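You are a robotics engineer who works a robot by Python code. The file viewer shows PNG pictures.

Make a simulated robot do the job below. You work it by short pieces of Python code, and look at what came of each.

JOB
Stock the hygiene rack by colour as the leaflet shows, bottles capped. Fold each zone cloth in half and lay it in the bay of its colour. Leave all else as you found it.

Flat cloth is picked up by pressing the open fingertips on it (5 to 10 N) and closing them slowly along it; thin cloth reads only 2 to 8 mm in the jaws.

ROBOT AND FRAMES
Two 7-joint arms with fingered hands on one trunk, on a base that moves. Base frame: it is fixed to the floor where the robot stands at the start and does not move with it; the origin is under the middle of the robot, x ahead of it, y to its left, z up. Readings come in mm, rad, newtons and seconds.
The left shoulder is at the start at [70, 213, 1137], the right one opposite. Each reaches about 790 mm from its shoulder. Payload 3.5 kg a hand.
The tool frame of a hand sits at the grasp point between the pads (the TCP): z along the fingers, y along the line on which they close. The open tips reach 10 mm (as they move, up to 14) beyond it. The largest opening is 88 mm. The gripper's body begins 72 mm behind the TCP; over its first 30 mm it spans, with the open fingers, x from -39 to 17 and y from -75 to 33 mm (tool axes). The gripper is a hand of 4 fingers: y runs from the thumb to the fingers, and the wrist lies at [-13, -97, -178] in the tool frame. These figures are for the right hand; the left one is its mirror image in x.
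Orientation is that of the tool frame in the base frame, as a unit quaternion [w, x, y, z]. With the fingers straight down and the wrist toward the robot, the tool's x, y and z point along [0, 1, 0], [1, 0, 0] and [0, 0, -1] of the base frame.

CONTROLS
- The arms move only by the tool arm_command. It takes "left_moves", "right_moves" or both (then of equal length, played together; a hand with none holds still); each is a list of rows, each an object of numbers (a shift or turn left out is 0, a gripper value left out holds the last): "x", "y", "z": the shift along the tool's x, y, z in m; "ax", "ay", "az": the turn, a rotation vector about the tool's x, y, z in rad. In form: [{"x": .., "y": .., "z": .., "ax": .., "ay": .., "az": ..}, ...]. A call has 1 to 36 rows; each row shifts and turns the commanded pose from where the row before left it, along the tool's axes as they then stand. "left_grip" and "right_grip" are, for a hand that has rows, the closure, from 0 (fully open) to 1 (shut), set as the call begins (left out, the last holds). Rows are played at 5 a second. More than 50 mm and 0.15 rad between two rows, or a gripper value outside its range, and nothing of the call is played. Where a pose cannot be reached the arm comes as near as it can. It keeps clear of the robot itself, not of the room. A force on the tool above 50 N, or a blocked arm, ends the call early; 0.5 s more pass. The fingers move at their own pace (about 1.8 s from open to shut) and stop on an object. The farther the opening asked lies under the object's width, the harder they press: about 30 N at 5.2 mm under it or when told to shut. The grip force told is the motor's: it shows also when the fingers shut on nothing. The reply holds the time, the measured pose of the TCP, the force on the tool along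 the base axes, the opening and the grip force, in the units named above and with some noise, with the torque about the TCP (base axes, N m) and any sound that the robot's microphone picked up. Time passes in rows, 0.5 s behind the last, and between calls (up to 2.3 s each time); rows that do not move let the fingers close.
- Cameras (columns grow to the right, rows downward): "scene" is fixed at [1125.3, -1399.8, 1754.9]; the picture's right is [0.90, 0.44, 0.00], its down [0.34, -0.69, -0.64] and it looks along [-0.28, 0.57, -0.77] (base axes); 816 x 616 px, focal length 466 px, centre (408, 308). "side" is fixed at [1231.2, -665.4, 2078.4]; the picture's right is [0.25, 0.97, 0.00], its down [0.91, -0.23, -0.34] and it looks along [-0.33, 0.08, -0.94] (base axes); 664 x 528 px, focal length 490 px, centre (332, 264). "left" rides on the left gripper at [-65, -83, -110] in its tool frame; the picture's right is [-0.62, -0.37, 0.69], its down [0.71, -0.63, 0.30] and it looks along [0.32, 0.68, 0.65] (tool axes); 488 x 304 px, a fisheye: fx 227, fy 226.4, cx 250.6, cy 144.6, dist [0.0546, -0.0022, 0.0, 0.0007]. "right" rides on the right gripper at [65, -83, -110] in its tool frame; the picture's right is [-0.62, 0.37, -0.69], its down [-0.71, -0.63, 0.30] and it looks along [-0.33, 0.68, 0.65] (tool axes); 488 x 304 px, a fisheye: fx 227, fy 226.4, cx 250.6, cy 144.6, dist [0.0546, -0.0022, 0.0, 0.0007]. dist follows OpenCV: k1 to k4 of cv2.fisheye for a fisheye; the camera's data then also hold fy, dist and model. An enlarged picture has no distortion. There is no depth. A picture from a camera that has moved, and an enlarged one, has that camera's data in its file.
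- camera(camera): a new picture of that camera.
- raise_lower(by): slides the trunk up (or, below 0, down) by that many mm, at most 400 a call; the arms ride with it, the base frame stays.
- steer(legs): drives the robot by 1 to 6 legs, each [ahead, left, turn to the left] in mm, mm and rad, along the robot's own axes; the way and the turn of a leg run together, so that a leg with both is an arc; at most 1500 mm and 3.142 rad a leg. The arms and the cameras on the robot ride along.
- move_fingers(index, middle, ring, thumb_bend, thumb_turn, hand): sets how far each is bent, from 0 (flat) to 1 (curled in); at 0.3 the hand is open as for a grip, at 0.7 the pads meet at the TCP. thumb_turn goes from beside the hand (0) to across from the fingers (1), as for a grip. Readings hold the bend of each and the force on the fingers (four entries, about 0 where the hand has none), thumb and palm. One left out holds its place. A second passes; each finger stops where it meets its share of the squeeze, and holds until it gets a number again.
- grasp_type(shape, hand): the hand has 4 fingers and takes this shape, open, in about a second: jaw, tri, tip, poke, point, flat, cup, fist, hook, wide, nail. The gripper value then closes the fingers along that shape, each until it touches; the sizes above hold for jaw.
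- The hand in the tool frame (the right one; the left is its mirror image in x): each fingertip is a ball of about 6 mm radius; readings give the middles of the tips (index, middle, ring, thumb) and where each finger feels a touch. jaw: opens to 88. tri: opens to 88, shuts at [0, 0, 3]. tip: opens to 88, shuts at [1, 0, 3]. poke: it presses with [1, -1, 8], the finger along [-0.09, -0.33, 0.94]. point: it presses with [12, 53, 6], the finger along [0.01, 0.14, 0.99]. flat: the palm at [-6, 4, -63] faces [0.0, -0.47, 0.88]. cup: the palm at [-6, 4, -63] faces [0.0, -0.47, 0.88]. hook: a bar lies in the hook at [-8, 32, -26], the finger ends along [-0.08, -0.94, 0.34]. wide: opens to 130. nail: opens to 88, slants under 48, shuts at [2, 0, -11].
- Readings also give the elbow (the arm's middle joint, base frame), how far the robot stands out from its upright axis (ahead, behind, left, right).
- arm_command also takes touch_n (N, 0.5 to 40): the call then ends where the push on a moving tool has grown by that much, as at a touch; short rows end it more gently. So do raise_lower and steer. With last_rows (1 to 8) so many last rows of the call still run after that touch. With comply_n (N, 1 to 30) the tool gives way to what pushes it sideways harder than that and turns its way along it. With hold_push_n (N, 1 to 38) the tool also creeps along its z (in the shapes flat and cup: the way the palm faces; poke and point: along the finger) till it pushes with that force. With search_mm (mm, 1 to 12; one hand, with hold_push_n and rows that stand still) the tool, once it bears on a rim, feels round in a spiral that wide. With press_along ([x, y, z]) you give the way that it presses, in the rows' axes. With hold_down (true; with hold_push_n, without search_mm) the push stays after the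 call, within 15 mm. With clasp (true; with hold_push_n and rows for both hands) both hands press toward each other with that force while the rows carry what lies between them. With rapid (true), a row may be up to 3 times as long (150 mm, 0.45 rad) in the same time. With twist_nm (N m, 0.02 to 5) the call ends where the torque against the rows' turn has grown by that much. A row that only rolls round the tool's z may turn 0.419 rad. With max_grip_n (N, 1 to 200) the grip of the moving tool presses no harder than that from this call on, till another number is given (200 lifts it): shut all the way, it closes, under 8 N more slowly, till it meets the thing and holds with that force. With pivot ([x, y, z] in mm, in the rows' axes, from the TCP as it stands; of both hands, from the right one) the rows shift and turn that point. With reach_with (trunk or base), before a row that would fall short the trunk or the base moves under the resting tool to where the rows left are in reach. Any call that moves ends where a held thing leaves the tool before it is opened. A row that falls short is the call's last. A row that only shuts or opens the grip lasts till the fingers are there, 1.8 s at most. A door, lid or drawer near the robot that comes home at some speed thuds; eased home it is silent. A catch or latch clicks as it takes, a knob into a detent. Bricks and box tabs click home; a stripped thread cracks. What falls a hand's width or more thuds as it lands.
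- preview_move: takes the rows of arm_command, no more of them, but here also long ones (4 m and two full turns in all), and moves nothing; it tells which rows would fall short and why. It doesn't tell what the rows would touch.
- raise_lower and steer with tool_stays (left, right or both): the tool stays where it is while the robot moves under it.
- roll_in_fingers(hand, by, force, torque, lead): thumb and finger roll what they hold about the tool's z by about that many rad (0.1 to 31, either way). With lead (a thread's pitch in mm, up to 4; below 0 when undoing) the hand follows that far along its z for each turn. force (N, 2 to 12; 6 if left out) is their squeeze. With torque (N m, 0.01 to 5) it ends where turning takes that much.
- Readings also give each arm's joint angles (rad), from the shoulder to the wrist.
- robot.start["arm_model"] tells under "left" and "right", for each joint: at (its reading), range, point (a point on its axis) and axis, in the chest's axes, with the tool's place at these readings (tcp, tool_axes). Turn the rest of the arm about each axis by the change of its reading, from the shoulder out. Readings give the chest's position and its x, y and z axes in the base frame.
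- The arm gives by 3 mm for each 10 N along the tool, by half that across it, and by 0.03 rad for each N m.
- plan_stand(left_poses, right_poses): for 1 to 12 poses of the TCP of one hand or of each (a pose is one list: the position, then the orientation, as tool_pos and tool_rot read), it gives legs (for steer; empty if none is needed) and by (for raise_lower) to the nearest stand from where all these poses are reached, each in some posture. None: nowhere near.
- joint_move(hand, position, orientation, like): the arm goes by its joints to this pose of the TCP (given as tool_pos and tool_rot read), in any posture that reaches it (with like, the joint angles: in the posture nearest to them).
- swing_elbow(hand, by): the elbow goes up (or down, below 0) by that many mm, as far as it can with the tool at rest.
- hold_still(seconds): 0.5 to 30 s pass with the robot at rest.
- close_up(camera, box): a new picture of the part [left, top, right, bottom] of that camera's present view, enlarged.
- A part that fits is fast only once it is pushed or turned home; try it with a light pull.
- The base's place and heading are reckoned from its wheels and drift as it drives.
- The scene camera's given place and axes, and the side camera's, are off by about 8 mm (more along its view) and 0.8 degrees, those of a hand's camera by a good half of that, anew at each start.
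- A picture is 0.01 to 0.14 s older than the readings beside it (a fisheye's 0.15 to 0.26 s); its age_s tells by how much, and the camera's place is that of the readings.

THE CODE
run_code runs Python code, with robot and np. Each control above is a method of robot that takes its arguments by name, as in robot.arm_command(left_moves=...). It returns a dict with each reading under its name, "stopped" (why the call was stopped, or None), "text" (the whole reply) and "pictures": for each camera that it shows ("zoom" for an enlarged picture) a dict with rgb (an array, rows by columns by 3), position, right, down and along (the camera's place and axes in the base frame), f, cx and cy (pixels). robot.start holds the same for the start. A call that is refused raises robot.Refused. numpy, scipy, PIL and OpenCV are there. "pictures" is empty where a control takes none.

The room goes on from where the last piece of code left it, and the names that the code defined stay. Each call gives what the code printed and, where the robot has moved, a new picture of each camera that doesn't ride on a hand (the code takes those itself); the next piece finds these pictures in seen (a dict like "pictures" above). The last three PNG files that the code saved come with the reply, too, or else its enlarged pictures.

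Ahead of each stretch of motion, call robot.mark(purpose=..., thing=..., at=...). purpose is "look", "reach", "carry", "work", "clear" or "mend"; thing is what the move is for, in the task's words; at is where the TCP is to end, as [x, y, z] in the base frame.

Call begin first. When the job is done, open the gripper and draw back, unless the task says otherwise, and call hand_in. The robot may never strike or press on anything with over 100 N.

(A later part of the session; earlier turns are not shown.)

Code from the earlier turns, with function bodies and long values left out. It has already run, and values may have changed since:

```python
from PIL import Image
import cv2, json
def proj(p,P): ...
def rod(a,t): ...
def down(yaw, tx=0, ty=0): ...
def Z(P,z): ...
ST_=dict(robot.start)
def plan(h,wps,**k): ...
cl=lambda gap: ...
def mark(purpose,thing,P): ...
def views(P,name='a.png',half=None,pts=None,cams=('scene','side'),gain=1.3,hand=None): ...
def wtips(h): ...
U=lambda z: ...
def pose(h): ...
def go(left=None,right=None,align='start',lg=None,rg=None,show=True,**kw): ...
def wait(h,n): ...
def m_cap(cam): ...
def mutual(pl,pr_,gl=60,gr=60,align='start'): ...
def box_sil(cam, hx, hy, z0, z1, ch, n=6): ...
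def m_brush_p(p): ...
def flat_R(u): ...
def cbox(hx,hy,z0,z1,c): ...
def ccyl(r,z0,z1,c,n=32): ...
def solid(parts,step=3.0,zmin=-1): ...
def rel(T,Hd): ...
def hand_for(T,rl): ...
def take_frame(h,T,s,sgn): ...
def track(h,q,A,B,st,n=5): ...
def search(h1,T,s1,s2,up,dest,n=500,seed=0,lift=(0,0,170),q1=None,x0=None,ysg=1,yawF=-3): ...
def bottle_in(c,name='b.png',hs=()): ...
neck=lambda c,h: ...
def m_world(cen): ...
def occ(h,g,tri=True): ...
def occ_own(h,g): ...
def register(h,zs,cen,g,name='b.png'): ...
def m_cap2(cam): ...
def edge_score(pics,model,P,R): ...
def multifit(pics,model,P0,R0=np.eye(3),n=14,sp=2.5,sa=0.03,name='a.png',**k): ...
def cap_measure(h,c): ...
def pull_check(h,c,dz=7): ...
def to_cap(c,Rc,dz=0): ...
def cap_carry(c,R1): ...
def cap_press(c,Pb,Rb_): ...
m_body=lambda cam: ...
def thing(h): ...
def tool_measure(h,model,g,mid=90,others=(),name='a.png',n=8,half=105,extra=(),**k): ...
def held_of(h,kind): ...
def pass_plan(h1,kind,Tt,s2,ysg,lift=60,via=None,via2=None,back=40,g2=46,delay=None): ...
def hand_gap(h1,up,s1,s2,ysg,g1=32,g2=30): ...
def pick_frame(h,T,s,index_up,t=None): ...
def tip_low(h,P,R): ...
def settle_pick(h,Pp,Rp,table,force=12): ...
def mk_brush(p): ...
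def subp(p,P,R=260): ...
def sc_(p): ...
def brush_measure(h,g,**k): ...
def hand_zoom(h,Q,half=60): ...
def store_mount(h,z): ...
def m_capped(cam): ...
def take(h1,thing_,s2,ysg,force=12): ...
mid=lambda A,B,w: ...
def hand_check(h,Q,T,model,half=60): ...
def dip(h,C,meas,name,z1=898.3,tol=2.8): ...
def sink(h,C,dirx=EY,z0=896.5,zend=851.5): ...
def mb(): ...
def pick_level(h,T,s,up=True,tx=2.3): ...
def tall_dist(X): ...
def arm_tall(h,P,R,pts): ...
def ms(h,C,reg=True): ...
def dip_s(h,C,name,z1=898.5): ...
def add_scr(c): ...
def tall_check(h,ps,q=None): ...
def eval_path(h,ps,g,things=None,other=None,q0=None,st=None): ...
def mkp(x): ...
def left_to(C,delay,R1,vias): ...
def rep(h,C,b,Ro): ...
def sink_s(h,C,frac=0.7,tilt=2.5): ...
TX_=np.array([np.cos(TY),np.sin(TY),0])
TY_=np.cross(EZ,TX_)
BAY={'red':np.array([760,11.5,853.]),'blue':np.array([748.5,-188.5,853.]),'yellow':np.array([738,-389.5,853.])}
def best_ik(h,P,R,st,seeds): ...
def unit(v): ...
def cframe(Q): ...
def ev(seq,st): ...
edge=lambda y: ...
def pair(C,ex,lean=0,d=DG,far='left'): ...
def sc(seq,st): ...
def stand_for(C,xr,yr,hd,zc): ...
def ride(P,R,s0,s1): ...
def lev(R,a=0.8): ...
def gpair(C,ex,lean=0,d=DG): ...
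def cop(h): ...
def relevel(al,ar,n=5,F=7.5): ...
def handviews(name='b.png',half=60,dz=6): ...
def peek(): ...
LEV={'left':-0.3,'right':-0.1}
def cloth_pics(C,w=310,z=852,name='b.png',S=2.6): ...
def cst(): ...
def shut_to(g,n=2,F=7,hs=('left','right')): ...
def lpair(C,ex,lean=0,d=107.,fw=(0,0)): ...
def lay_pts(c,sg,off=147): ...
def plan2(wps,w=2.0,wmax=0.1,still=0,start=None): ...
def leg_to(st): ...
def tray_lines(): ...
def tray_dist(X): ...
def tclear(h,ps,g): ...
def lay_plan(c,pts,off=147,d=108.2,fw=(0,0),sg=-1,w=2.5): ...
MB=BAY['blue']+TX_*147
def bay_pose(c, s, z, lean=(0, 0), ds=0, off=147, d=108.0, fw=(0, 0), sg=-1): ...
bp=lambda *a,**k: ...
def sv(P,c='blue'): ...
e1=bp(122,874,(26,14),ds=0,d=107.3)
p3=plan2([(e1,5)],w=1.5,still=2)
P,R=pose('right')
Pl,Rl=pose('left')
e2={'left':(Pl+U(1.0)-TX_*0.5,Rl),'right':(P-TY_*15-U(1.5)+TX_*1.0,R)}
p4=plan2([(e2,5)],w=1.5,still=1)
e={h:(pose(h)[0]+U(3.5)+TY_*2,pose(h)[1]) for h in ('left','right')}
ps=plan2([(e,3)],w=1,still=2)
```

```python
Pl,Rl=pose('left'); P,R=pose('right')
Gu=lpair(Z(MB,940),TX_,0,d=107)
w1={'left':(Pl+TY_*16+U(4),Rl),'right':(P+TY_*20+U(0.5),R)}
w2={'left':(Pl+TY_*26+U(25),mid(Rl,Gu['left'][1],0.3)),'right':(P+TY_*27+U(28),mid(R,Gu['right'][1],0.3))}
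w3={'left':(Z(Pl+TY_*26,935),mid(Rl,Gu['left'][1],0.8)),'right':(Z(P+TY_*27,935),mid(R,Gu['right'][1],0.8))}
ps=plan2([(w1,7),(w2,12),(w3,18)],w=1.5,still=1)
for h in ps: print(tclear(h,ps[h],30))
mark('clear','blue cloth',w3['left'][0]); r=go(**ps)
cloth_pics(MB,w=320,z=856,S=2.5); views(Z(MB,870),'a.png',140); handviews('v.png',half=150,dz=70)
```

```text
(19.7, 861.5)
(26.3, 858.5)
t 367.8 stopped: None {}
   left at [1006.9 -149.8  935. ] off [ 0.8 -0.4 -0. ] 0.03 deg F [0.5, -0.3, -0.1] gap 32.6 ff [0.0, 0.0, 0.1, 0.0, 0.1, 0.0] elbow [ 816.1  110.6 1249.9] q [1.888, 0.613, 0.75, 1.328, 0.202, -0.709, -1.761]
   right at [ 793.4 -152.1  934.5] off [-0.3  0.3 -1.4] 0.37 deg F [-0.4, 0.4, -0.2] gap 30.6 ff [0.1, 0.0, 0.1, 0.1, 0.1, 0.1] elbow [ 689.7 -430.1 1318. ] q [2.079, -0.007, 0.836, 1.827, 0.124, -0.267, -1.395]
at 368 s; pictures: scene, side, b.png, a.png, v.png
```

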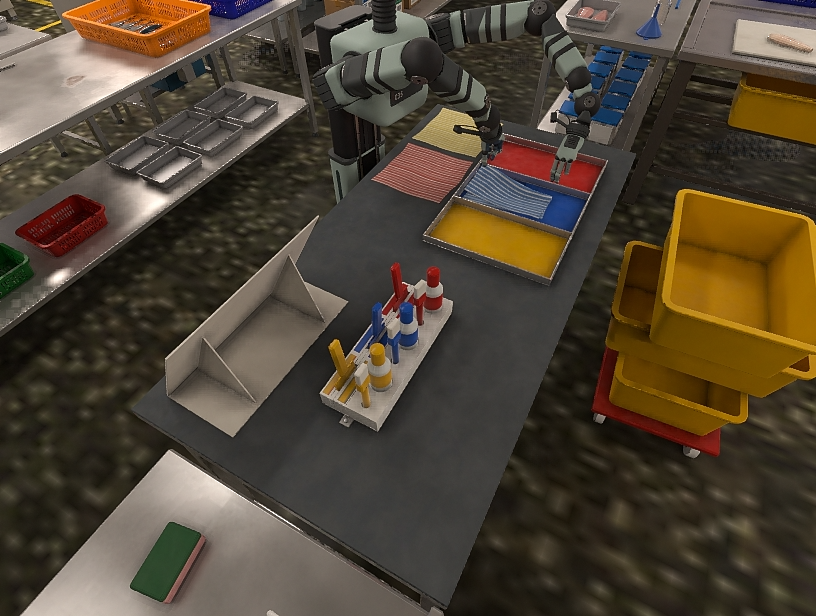

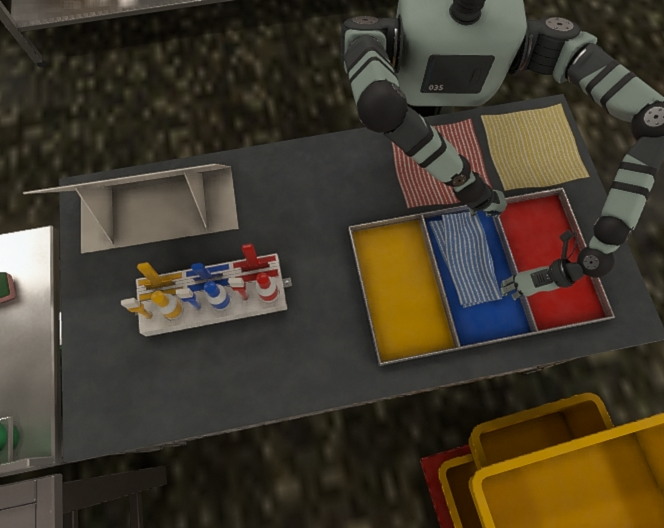

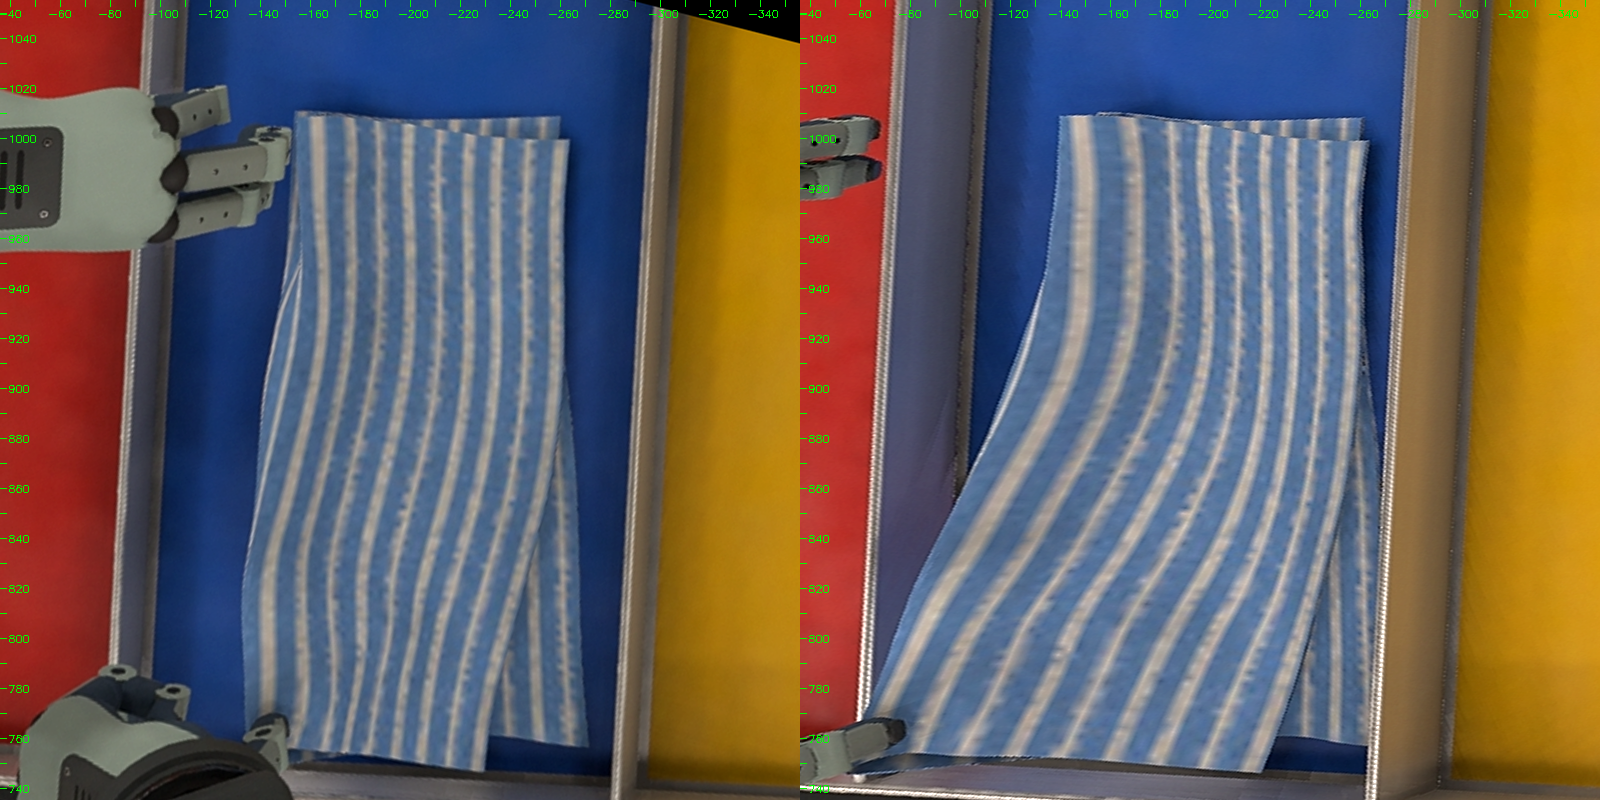

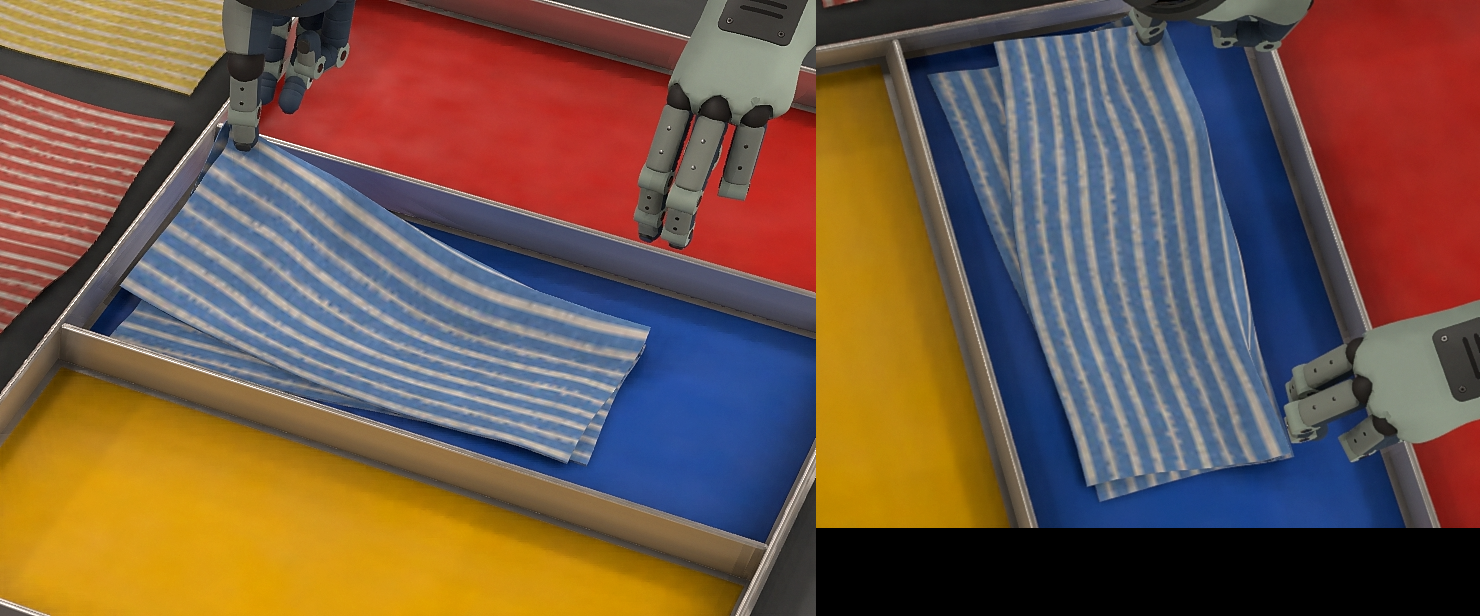

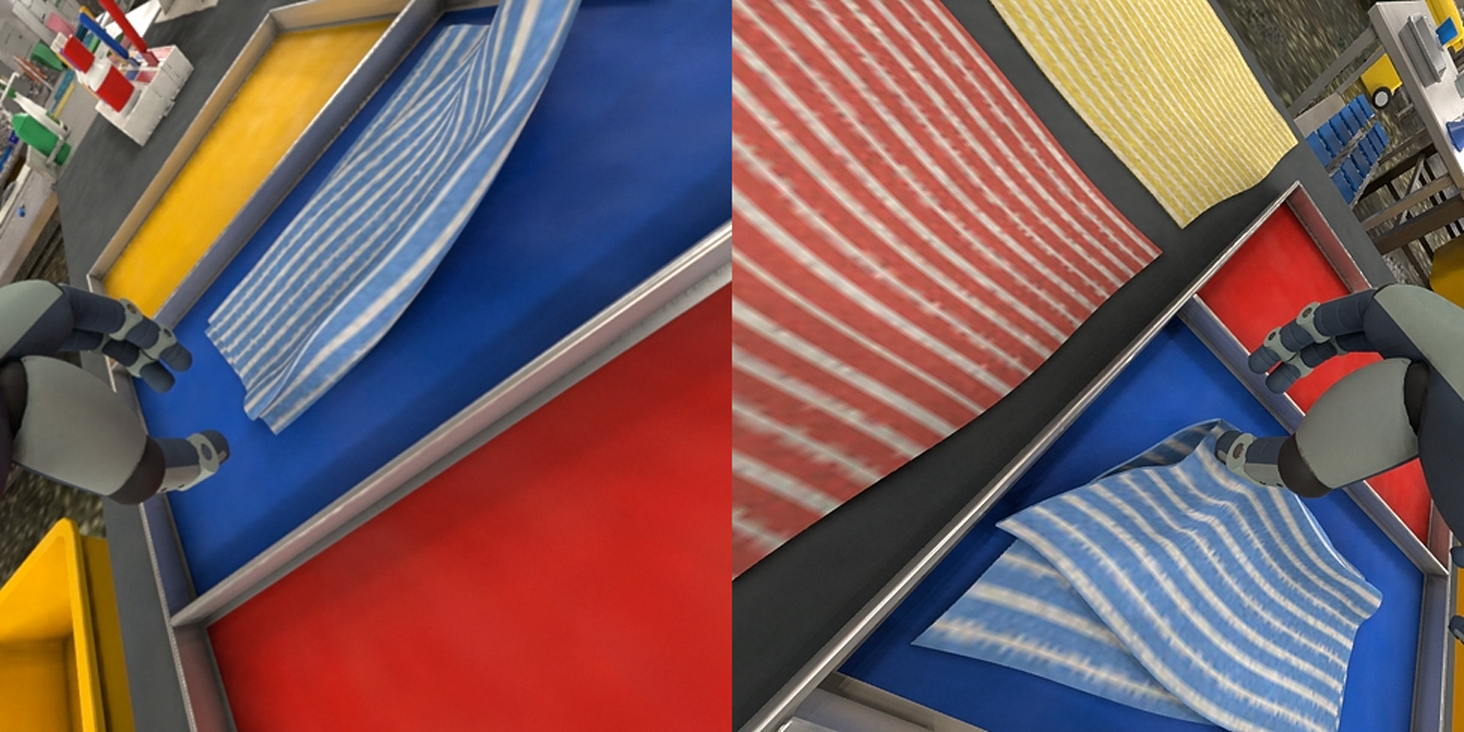

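```python
Tt=wtips('right')[3]; print(Tt,wtips('right'))
zr=hand_zoom('right',Tt-U(4),22); zl=hand_zoom('left',Tt-U(10),40)
f=lambda z:cv2.resize(np.clip(z['rgb']*1.5,0,255).astype(np.uint8),(700,700),interpolation=cv2.INTER_CUBIC)
Image.fromarray(np.hstack([f(zr),f(zl)])).save('v.png')
V_=views(Tt,'a.png',30); ims=[]
for c in V_:
    u,v=proj(V_[c],Tt).astype(int); ims.append(cv2.resize(np.clip(V_[c]['rgb'][v-70:v+70,u-70:u+70]*1.5,0,255).astype(np.uint8),(700,700),interpolation=cv2.INTER_CUBIC))
Image.fromarray(np.hstack(ims)).save('a.png')
```

```text
[ 792.5 -174.   933.8] [[ 787.2 -130.9  930.1]
 [ 801.5 -131.5  930.4]
 [ 814.7 -157.3  980.8]
 [ 792.5 -174.   933.8]]
at 368 s; pictures: v.png, a.png
```

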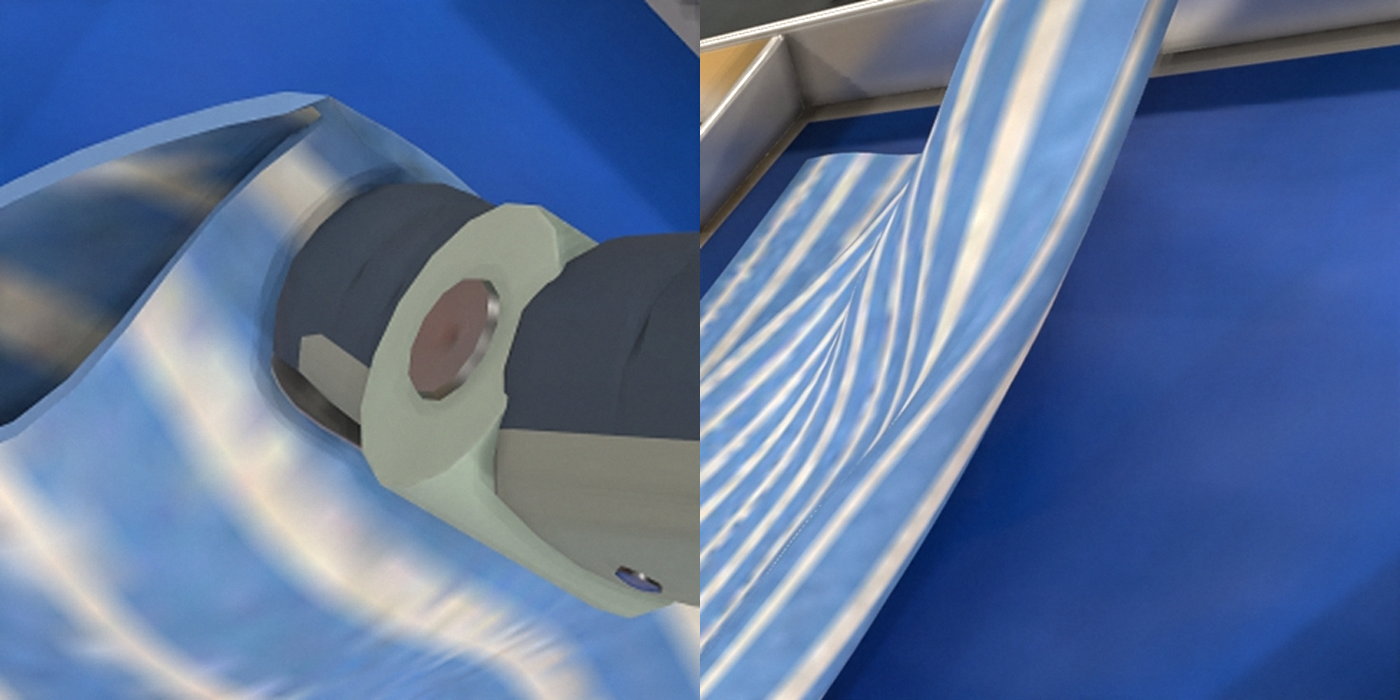

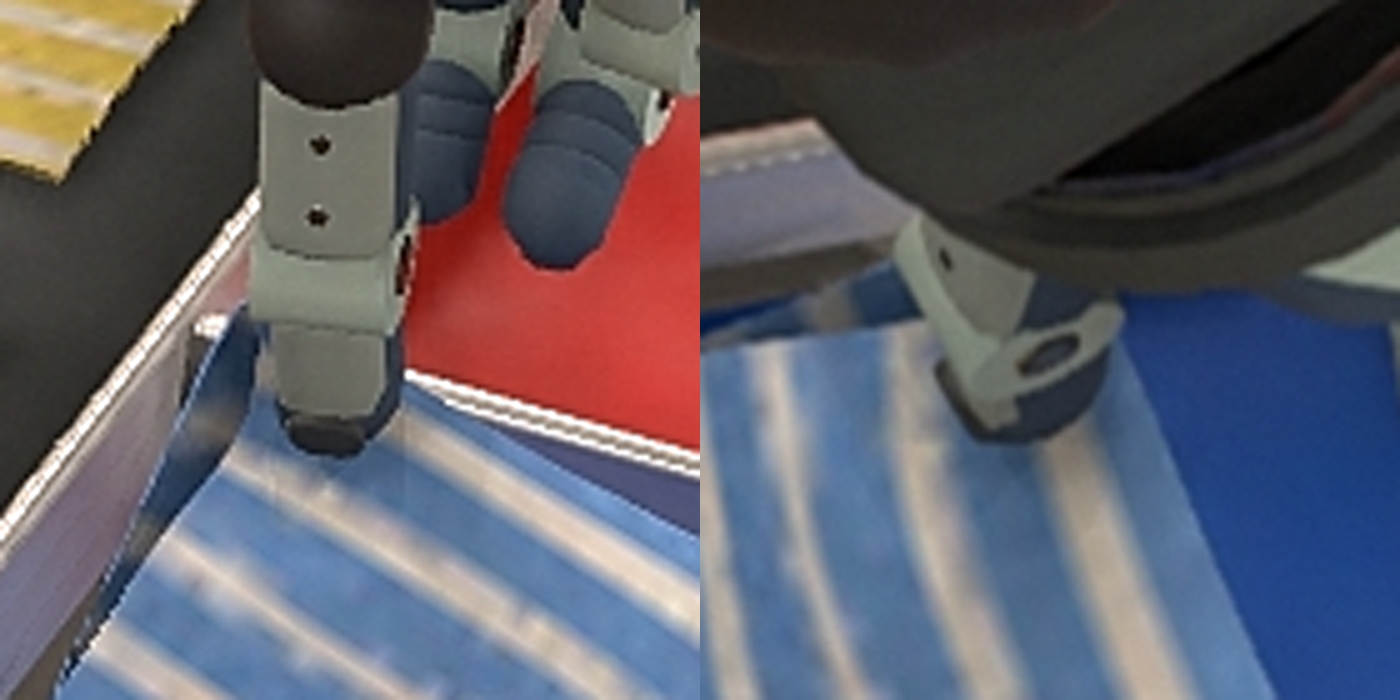

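```python
P,R=pose('right'); Pl,Rl=pose('left'); off=P-wtips('right')[3]
Rr=rod(TX_,-np.radians(5))@lev(down(87),LEV['right'])
best=[]
for yaw in (-93,-110,-125):
    for x in (880,900,920,940):
        RL=lev(down(yaw),LEV['left']); PL=np.array([x,-218,866.]); 
        import io,contextlib
        with contextlib.redirect_stdout(io.StringIO()): m=mutual([(PL,RL)],[(np.array([787,-170,874.])+off,Rr)],32,30)
        e=eval_path('left',plan('left',[(PL,RL,20)]),32); print(yaw,x,m,round(e['e'],1),round(e['lim'],2),np.round(e['q'],2).tolist())
```

```text
-93 880 -21 0.1 0.75 [1.82, 0.52, 0.78, 1.76, 0.23, -0.18, -1.64]
-93 900 -6 0.0 0.84 [1.81, 0.5, 0.78, 1.68, 0.23, -0.24, -1.65]
-93 920 13 0.0 0.88 [1.79, 0.48, 0.78, 1.59, 0.22, -0.31, -1.66]
-93 940 32 0.0 0.86 [1.78, 0.46, 0.78, 1.49, 0.22, -0.38, -1.67]
-110 880 8 0.0 0.84 [1.83, 0.44, 0.73, 1.63, 0.2, -0.45, -1.85]
-110 900 25 0.0 0.82 [1.81, 0.41, 0.73, 1.53, 0.19, -0.52, -1.86]
-110 920 43 0.0 0.79 [1.79, 0.39, 0.72, 1.43, 0.18, -0.59, -1.87]
-110 940 62 0.1 0.76 [1.77, 0.36, 0.72, 1.33, 0.18, -0.66, -1.87]
-125 880 34 0.1 0.74 [1.83, 0.34, 0.67, 1.5, 0.17, -0.68, -2.02]
-125 900 52 0.0 0.72 [1.81, 0.32, 0.66, 1.4, 0.16, -0.75, -2.03]
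-125 920 70 0.1 0.69 [1.78, 0.29, 0.66, 1.29, 0.15, -0.82, -2.03]
-125 940 89 0.1 0.66 [1.75, 0.26, 0.65, 1.17, 0.13, -0.9, -2.03]
at 368 s; pictures: none, as the robot has not moved
```

```python
RL=lev(down(-115),LEV['left']); PL=np.array([905,-218,866.])
th=lambda *p:np.array(p,float)+off
wp=[({'left':(Pl+(Z(PL,935)-Pl)*0.5,mid(Rl,RL,0.5)),'right':(th(790,-157,906),Rr)},14),
    ({'left':(Z(PL,918),RL),'right':(th(787,-151,884),Rr)},14),
    ({'left':(Z(PL,896),RL),'right':(th(786,-172,874),Rr)},7)]
ps=plan2(wp,w=1.5,still=2)
print(len(ps['left']),[tclear(h,ps[h],32) for h in ps]); m=mutual(ps['left'],ps['right'],32,30)
if m>20 and tclear('right',ps['right'],31)[0]>2:
    mark('mend','blue cloth',ps['right'][-1][0]); r=go(**ps)
    cloth_pics(MB,w=320,z=856,S=2.5); views(Z(MB,870),'a.png',140); handviews('v.png',half=150,dz=15)
```

```text
16 [(49.9, 887.4), (11.3, 864.4)]
hand to hand (47, 9)
t 371.1 stopped: None {}
   left at [ 905.3 -217.6  895.5] off [ 0.8  1.2 -1.4] 0.18 deg F [0.1, 0.2, 0.4] gap 32.6 ff [0.0, 0.0, 0.0, 0.0, 0.0, 0.1] elbow [ 822.3   57.1 1259.5] q [1.892, 0.419, 0.726, 1.532, 0.22, -0.628, -1.899]
   right at [ 786.7 -150.2  874.6] off [-0.7 -0.4 -0.4] 0.35 deg F [0.2, -0.8, -0.5] gap 30.6 ff [0.1, 0.0, 0.1, 0.0, 0.1, 0.1] elbow [ 701.7 -406.  1282. ] q [1.965, -0.098, 0.764, 1.77, 0.115, -0.188, -1.424]
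at 371 s; pictures: scene, side, b.png, a.png, v.png
```

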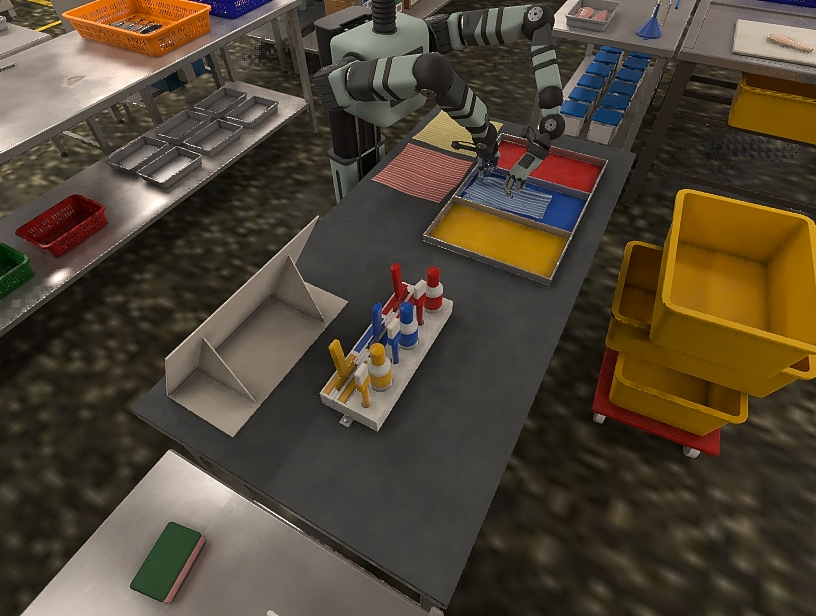

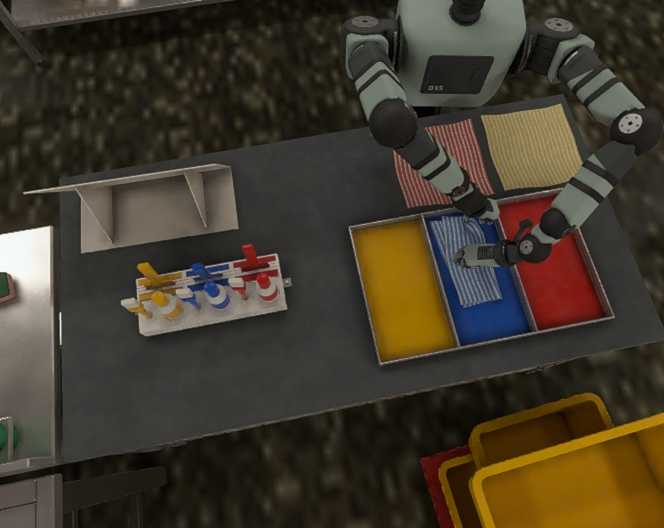

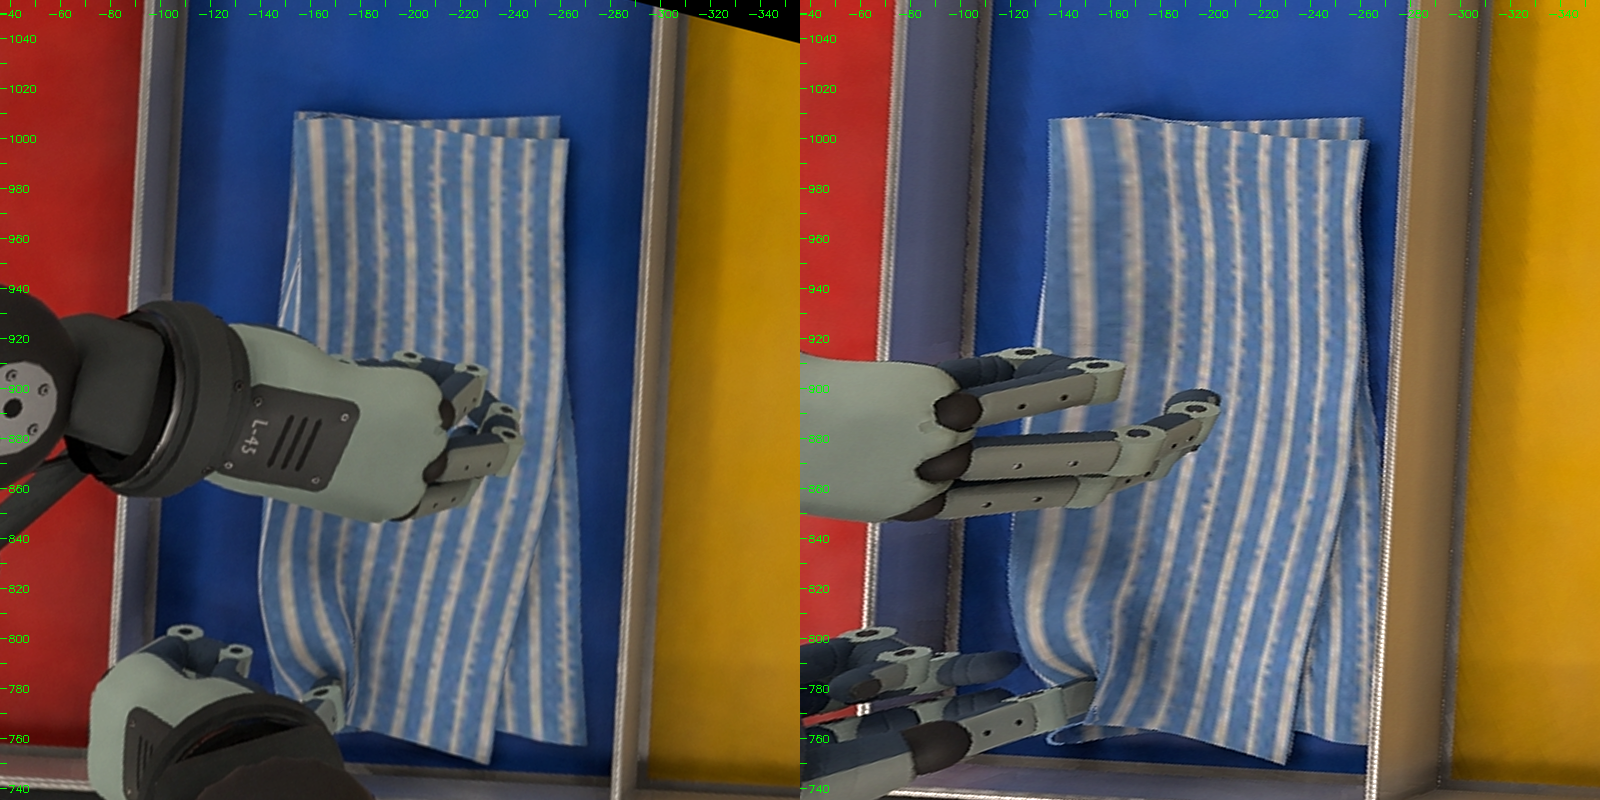

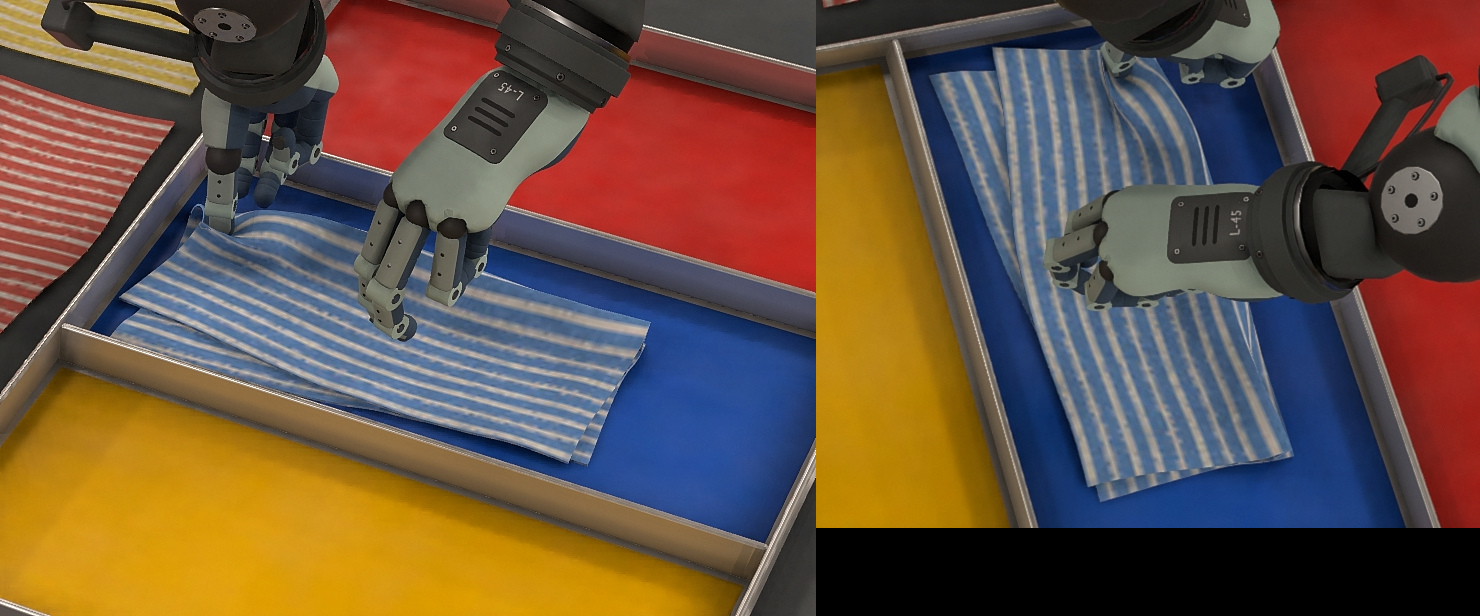

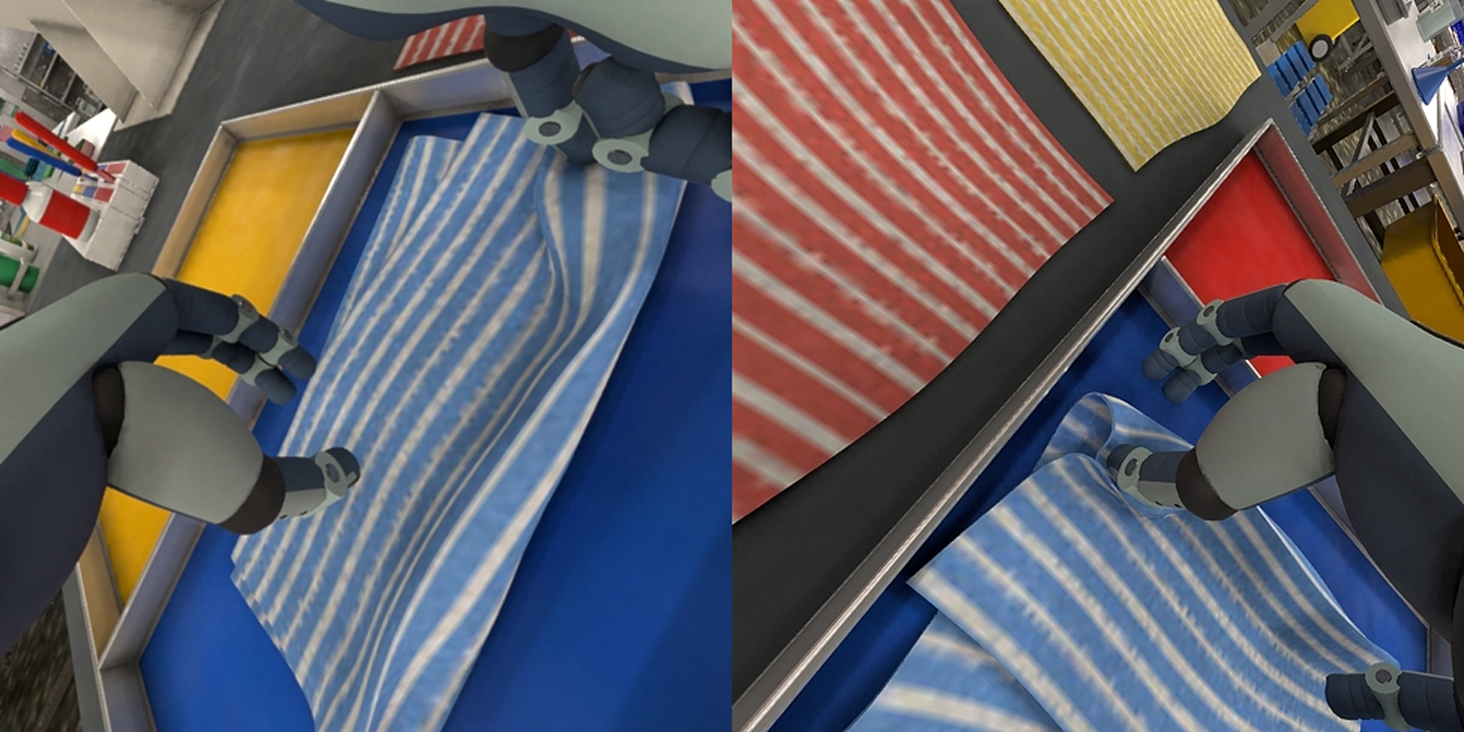

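```python
Q=np.array([765,-165,866.])
zr=hand_zoom('right',Q,42); f=lambda z,n=900:cv2.resize(np.clip(z['rgb']*1.5,0,255).astype(np.uint8),(n,n),interpolation=cv2.INTER_CUBIC)
im=f(zr)
# grid in the vertical plane x=765
for y in range(-230,-119,10):
    for z in (855,865,875,885):
        u,v=proj(zr,np.array([765,y,z]))*900/zr['rgb'].shape[0]; cv2.circle(im,(int(u),int(v)),2,(0,255,0),-1)
        if z==855 and y%20==0: cv2.putText(im,str(y),(int(u)-30,int(v)),0,0.45,(0,255,0),1)
Image.fromarray(im).save('v.png')
V_=views(Q,'a.png',30); ims=[]
for c in V_:
    u,v=proj(V_[c],Q).astype(int); ims.append(cv2.resize(np.clip(V_[c]['rgb'][v-125:v+125,u-125:u+125]*1.5,0,255).astype(np.uint8),(750,750),interpolation=cv2.INTER_CUBIC))
Image.fromarray(np.hstack(ims)).save('a.png'); print(wtips('right'))
```

```text
[[ 780.5 -129.2  869.3]
 [ 794.8 -129.7  869.6]
 [ 808.2 -153.5  920.9]
 [ 785.7 -172.1  874.8]]
at 371 s; pictures: v.png, a.png
```

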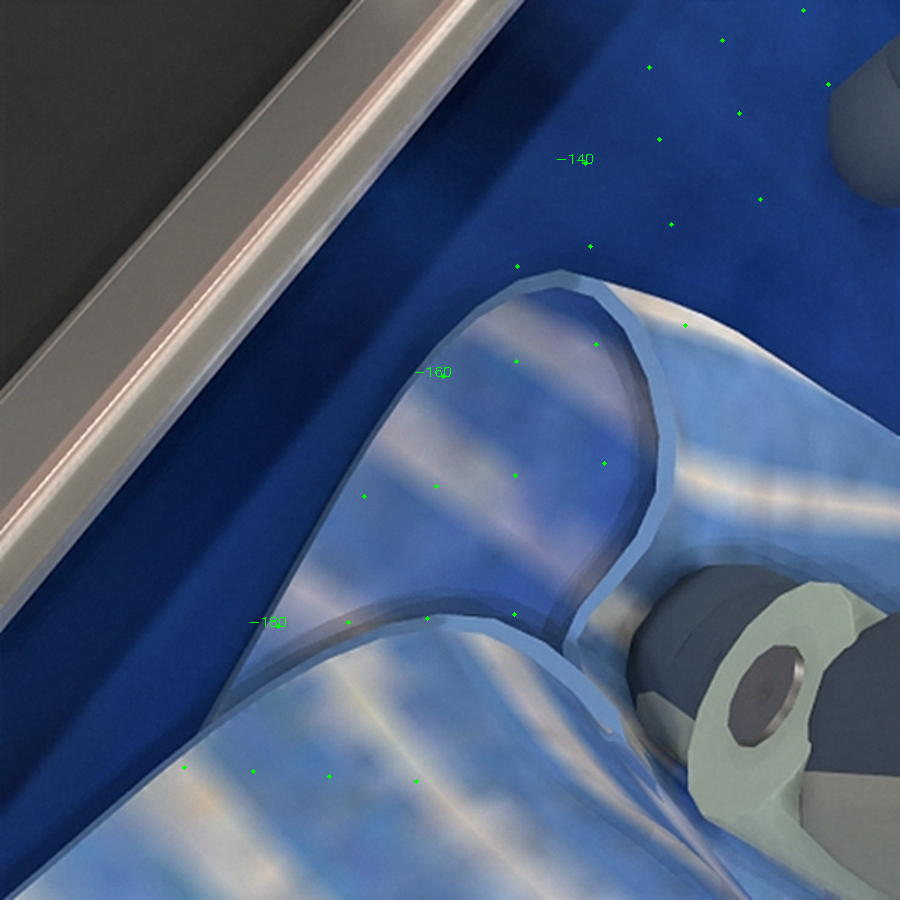

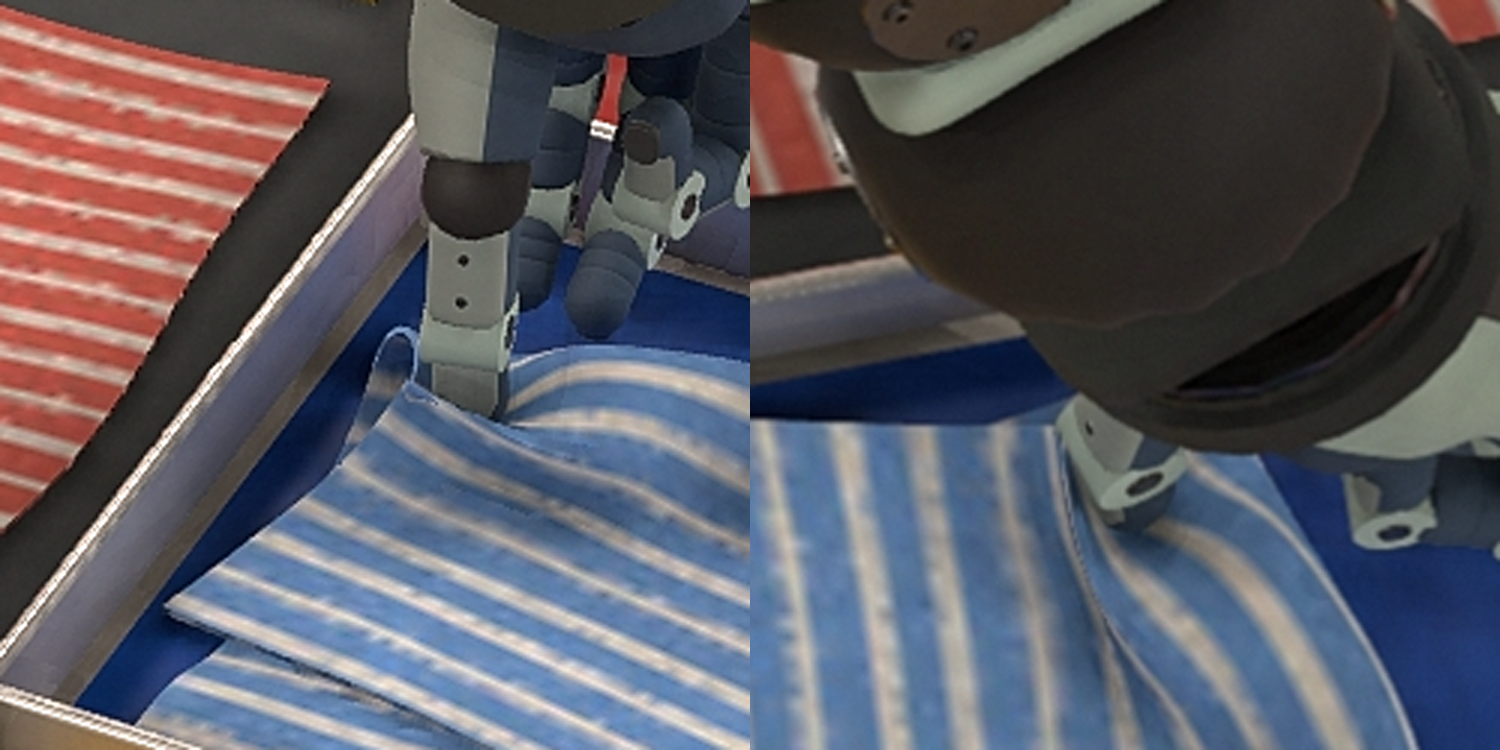

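```python
Pl,Rl=pose('left')
ps=plan('left',[(Z(PL,875),RL,11)],w=1)
mark('mend','blue cloth',PL); go(left=ps)
r=go(left=wait('left',7),hold_push_n=8); print(ST_['left_mean force'],ST_['left_ft_torque'],ST_['left_fingertips'])
cloth_pics(MB,w=320,z=856,S=2.5); handviews('v.png',half=150,dz=15)
```

```text
t 372.1 stopped: None {}
   left at [ 904.9 -218.3  875.2] off [-0.3 -0.8  0.7] 0.26 deg F [-0.3, -0.4, 0.2] gap 32.6 ff [0.0, 0.0, 0.0, 0.1, 0.0, 0.0] elbow [ 826.2   50.9 1243.3] q [1.845, 0.403, 0.716, 1.503, 0.197, -0.611, -1.911]
t 374.0 stopped: None {}
   left at [ 904.7 -220.1  863.5] off [ -0.2  -1.8 -11.7] 0.41 deg F [1.2, -0.3, 7.9] gap 18.1 ff [0.1, 0.1, 0.0, 0.0, 0.0, 0.0] elbow [ 826.4   49.5 1235. ] q [1.812, 0.393, 0.709, 1.477, 0.176, -0.606, -1.922]
[-0.23, -0.46, 4.07] [-0.07, 0.07, 0.03] [[-6.4, 12.0, 1.8], [8.5, 12.5, 2.4], [20.8, -5.3, -52.9], [-0.8, -10.4, 1.0]]
at 374 s; pictures: scene, side, b.png, v.png
```

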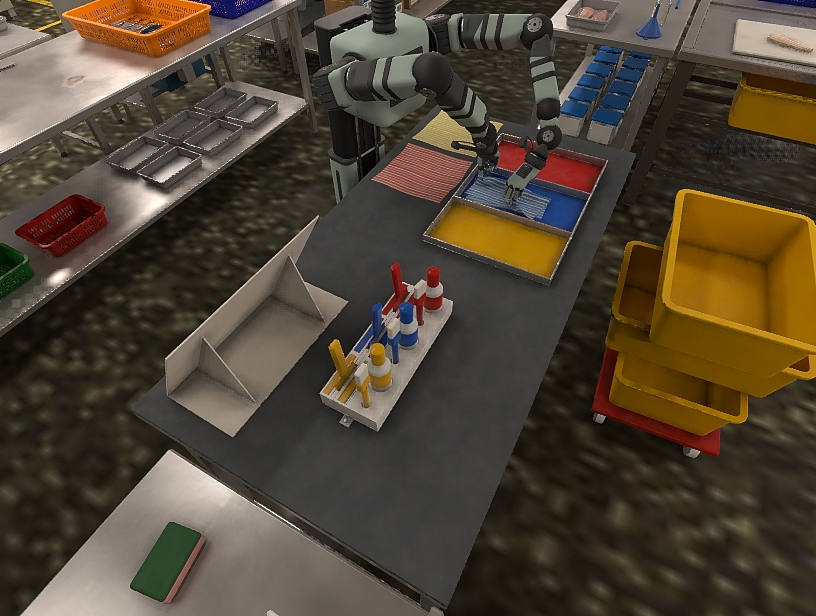

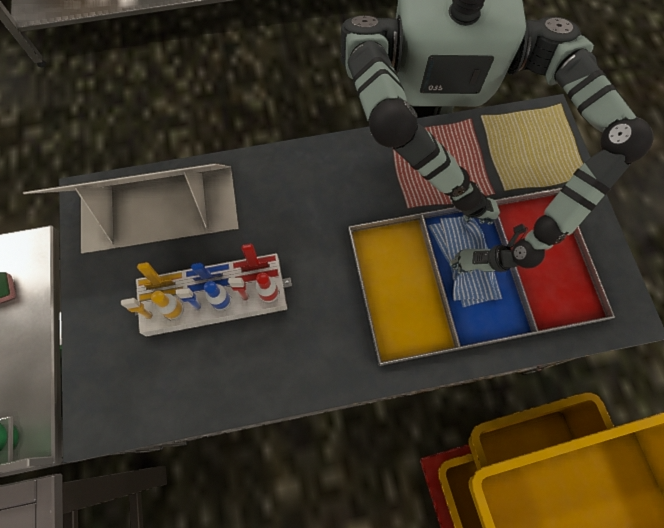

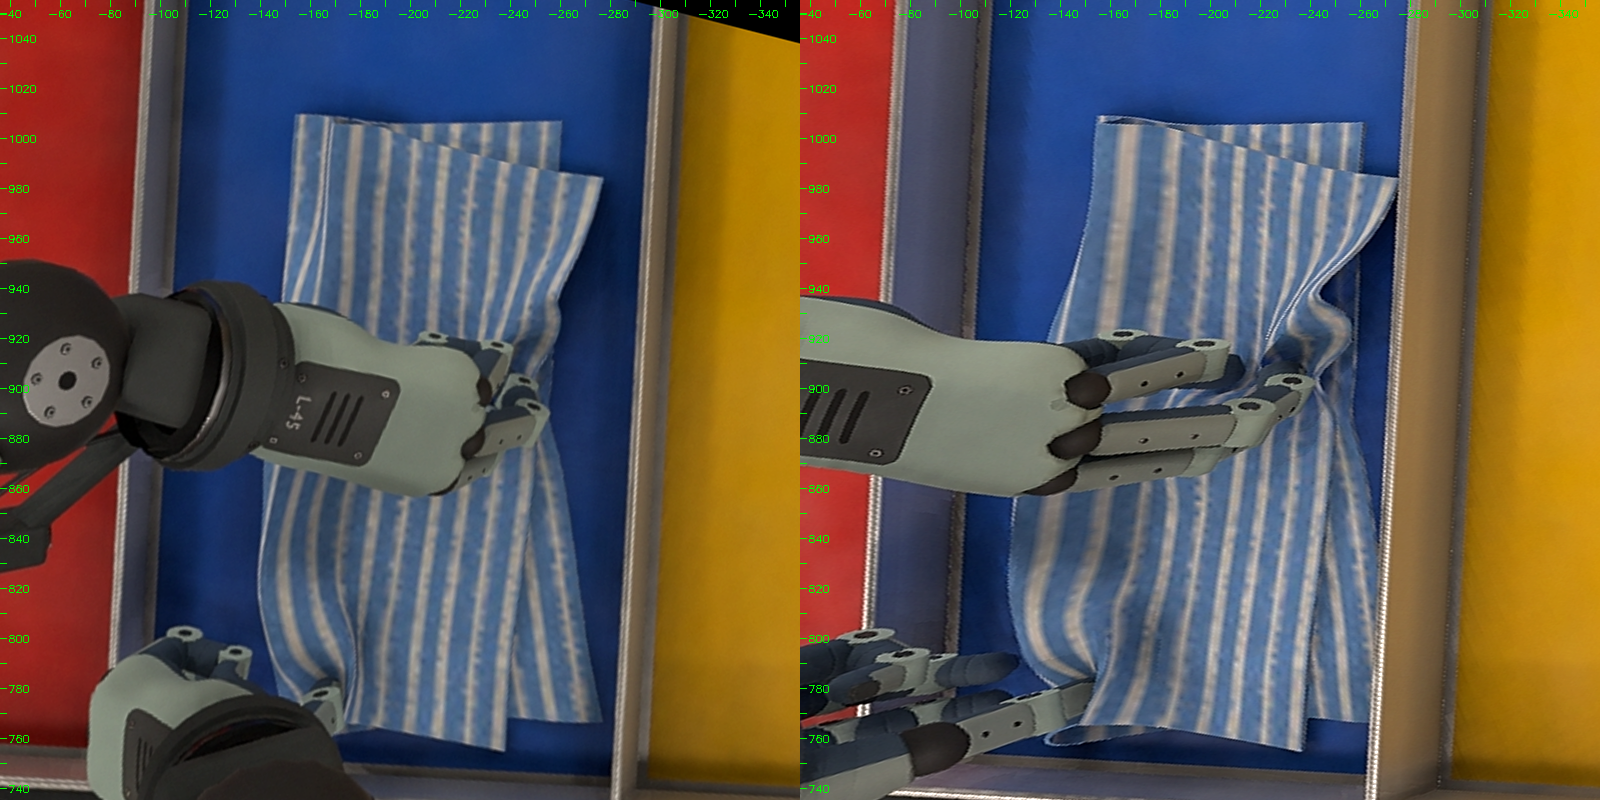

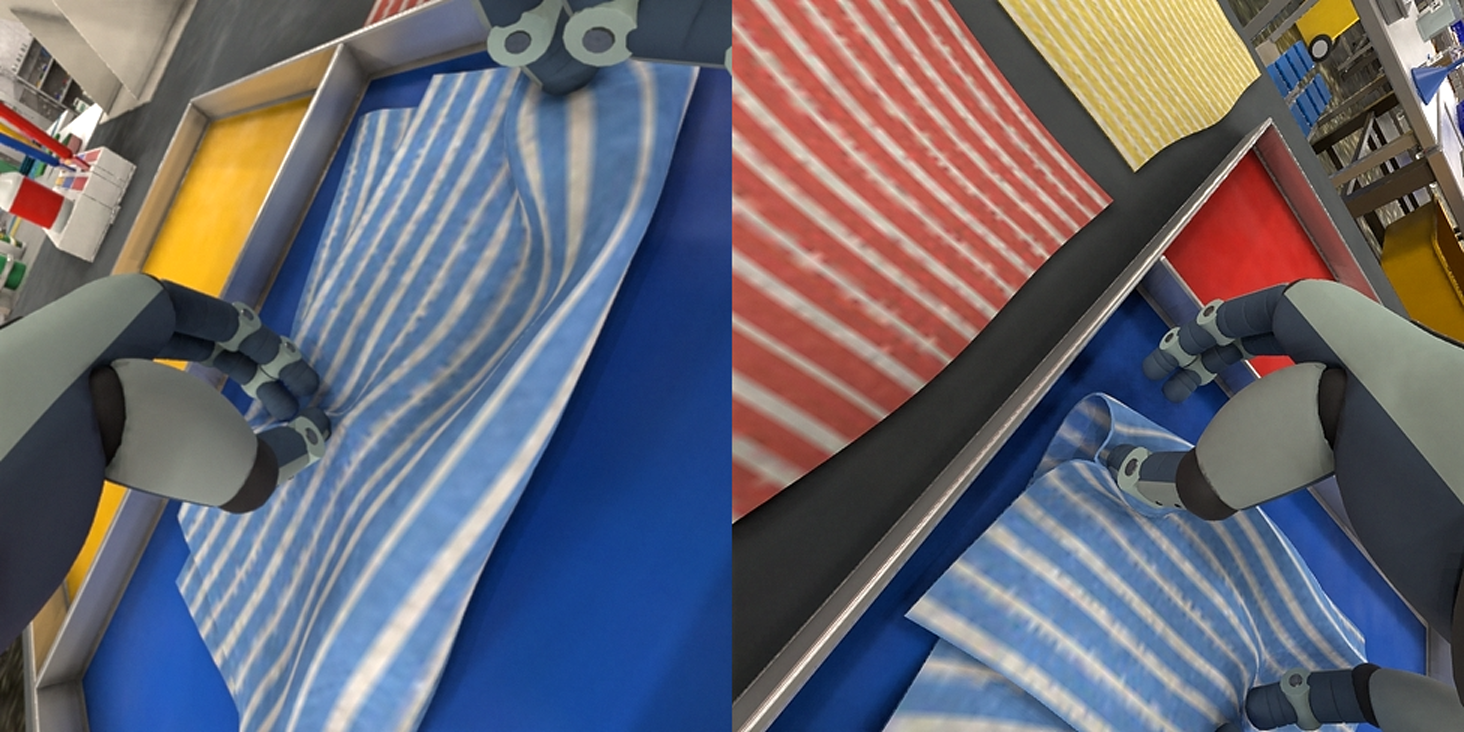

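```python
P,R=pose('right')
ps=plan('right',[(P-TX_*16+U(7),R,5),(P-TX_*28+U(22),R,5)],w=1)
print(tclear('right',ps,31))
mark('mend','blue cloth',ps[-1][0]); r=go(right=ps,touch_n=5); print(ST_['left_ft_force'],ST_['right_ft_force'],ST_['right_fingertips'])
cloth_pics(MB,w=320,z=856,S=2.5); handviews('v.png',half=150,dz=15); views(np.array([800,-190,870.]),'a.png',100)
```

```text
(5.7, 865.2)
t 376.4 stopped: None {}
   right at [ 758.  -148.8  897. ] off [0.5 0.3 1.1] 0.14 deg F [1.2, -0.1, -0.6] gap 28.4 ff [0.0, 0.0, 0.0, 0.1, 0.0, 0.1] elbow [ 692.  -410.6 1304.2] q [2.047, -0.07, 0.805, 1.911, 0.127, -0.131, -1.372]
[-0.9, -0.3, 10.0] [1.2, -0.1, -0.6] [[7.3, 21.0, 3.4], [-7.0, 21.2, 3.1], [-21.6, -6.2, -46.0], [-0.7, -22.6, 3.3]]
at 376 s; pictures: scene, side, b.png, v.png, a.png
```

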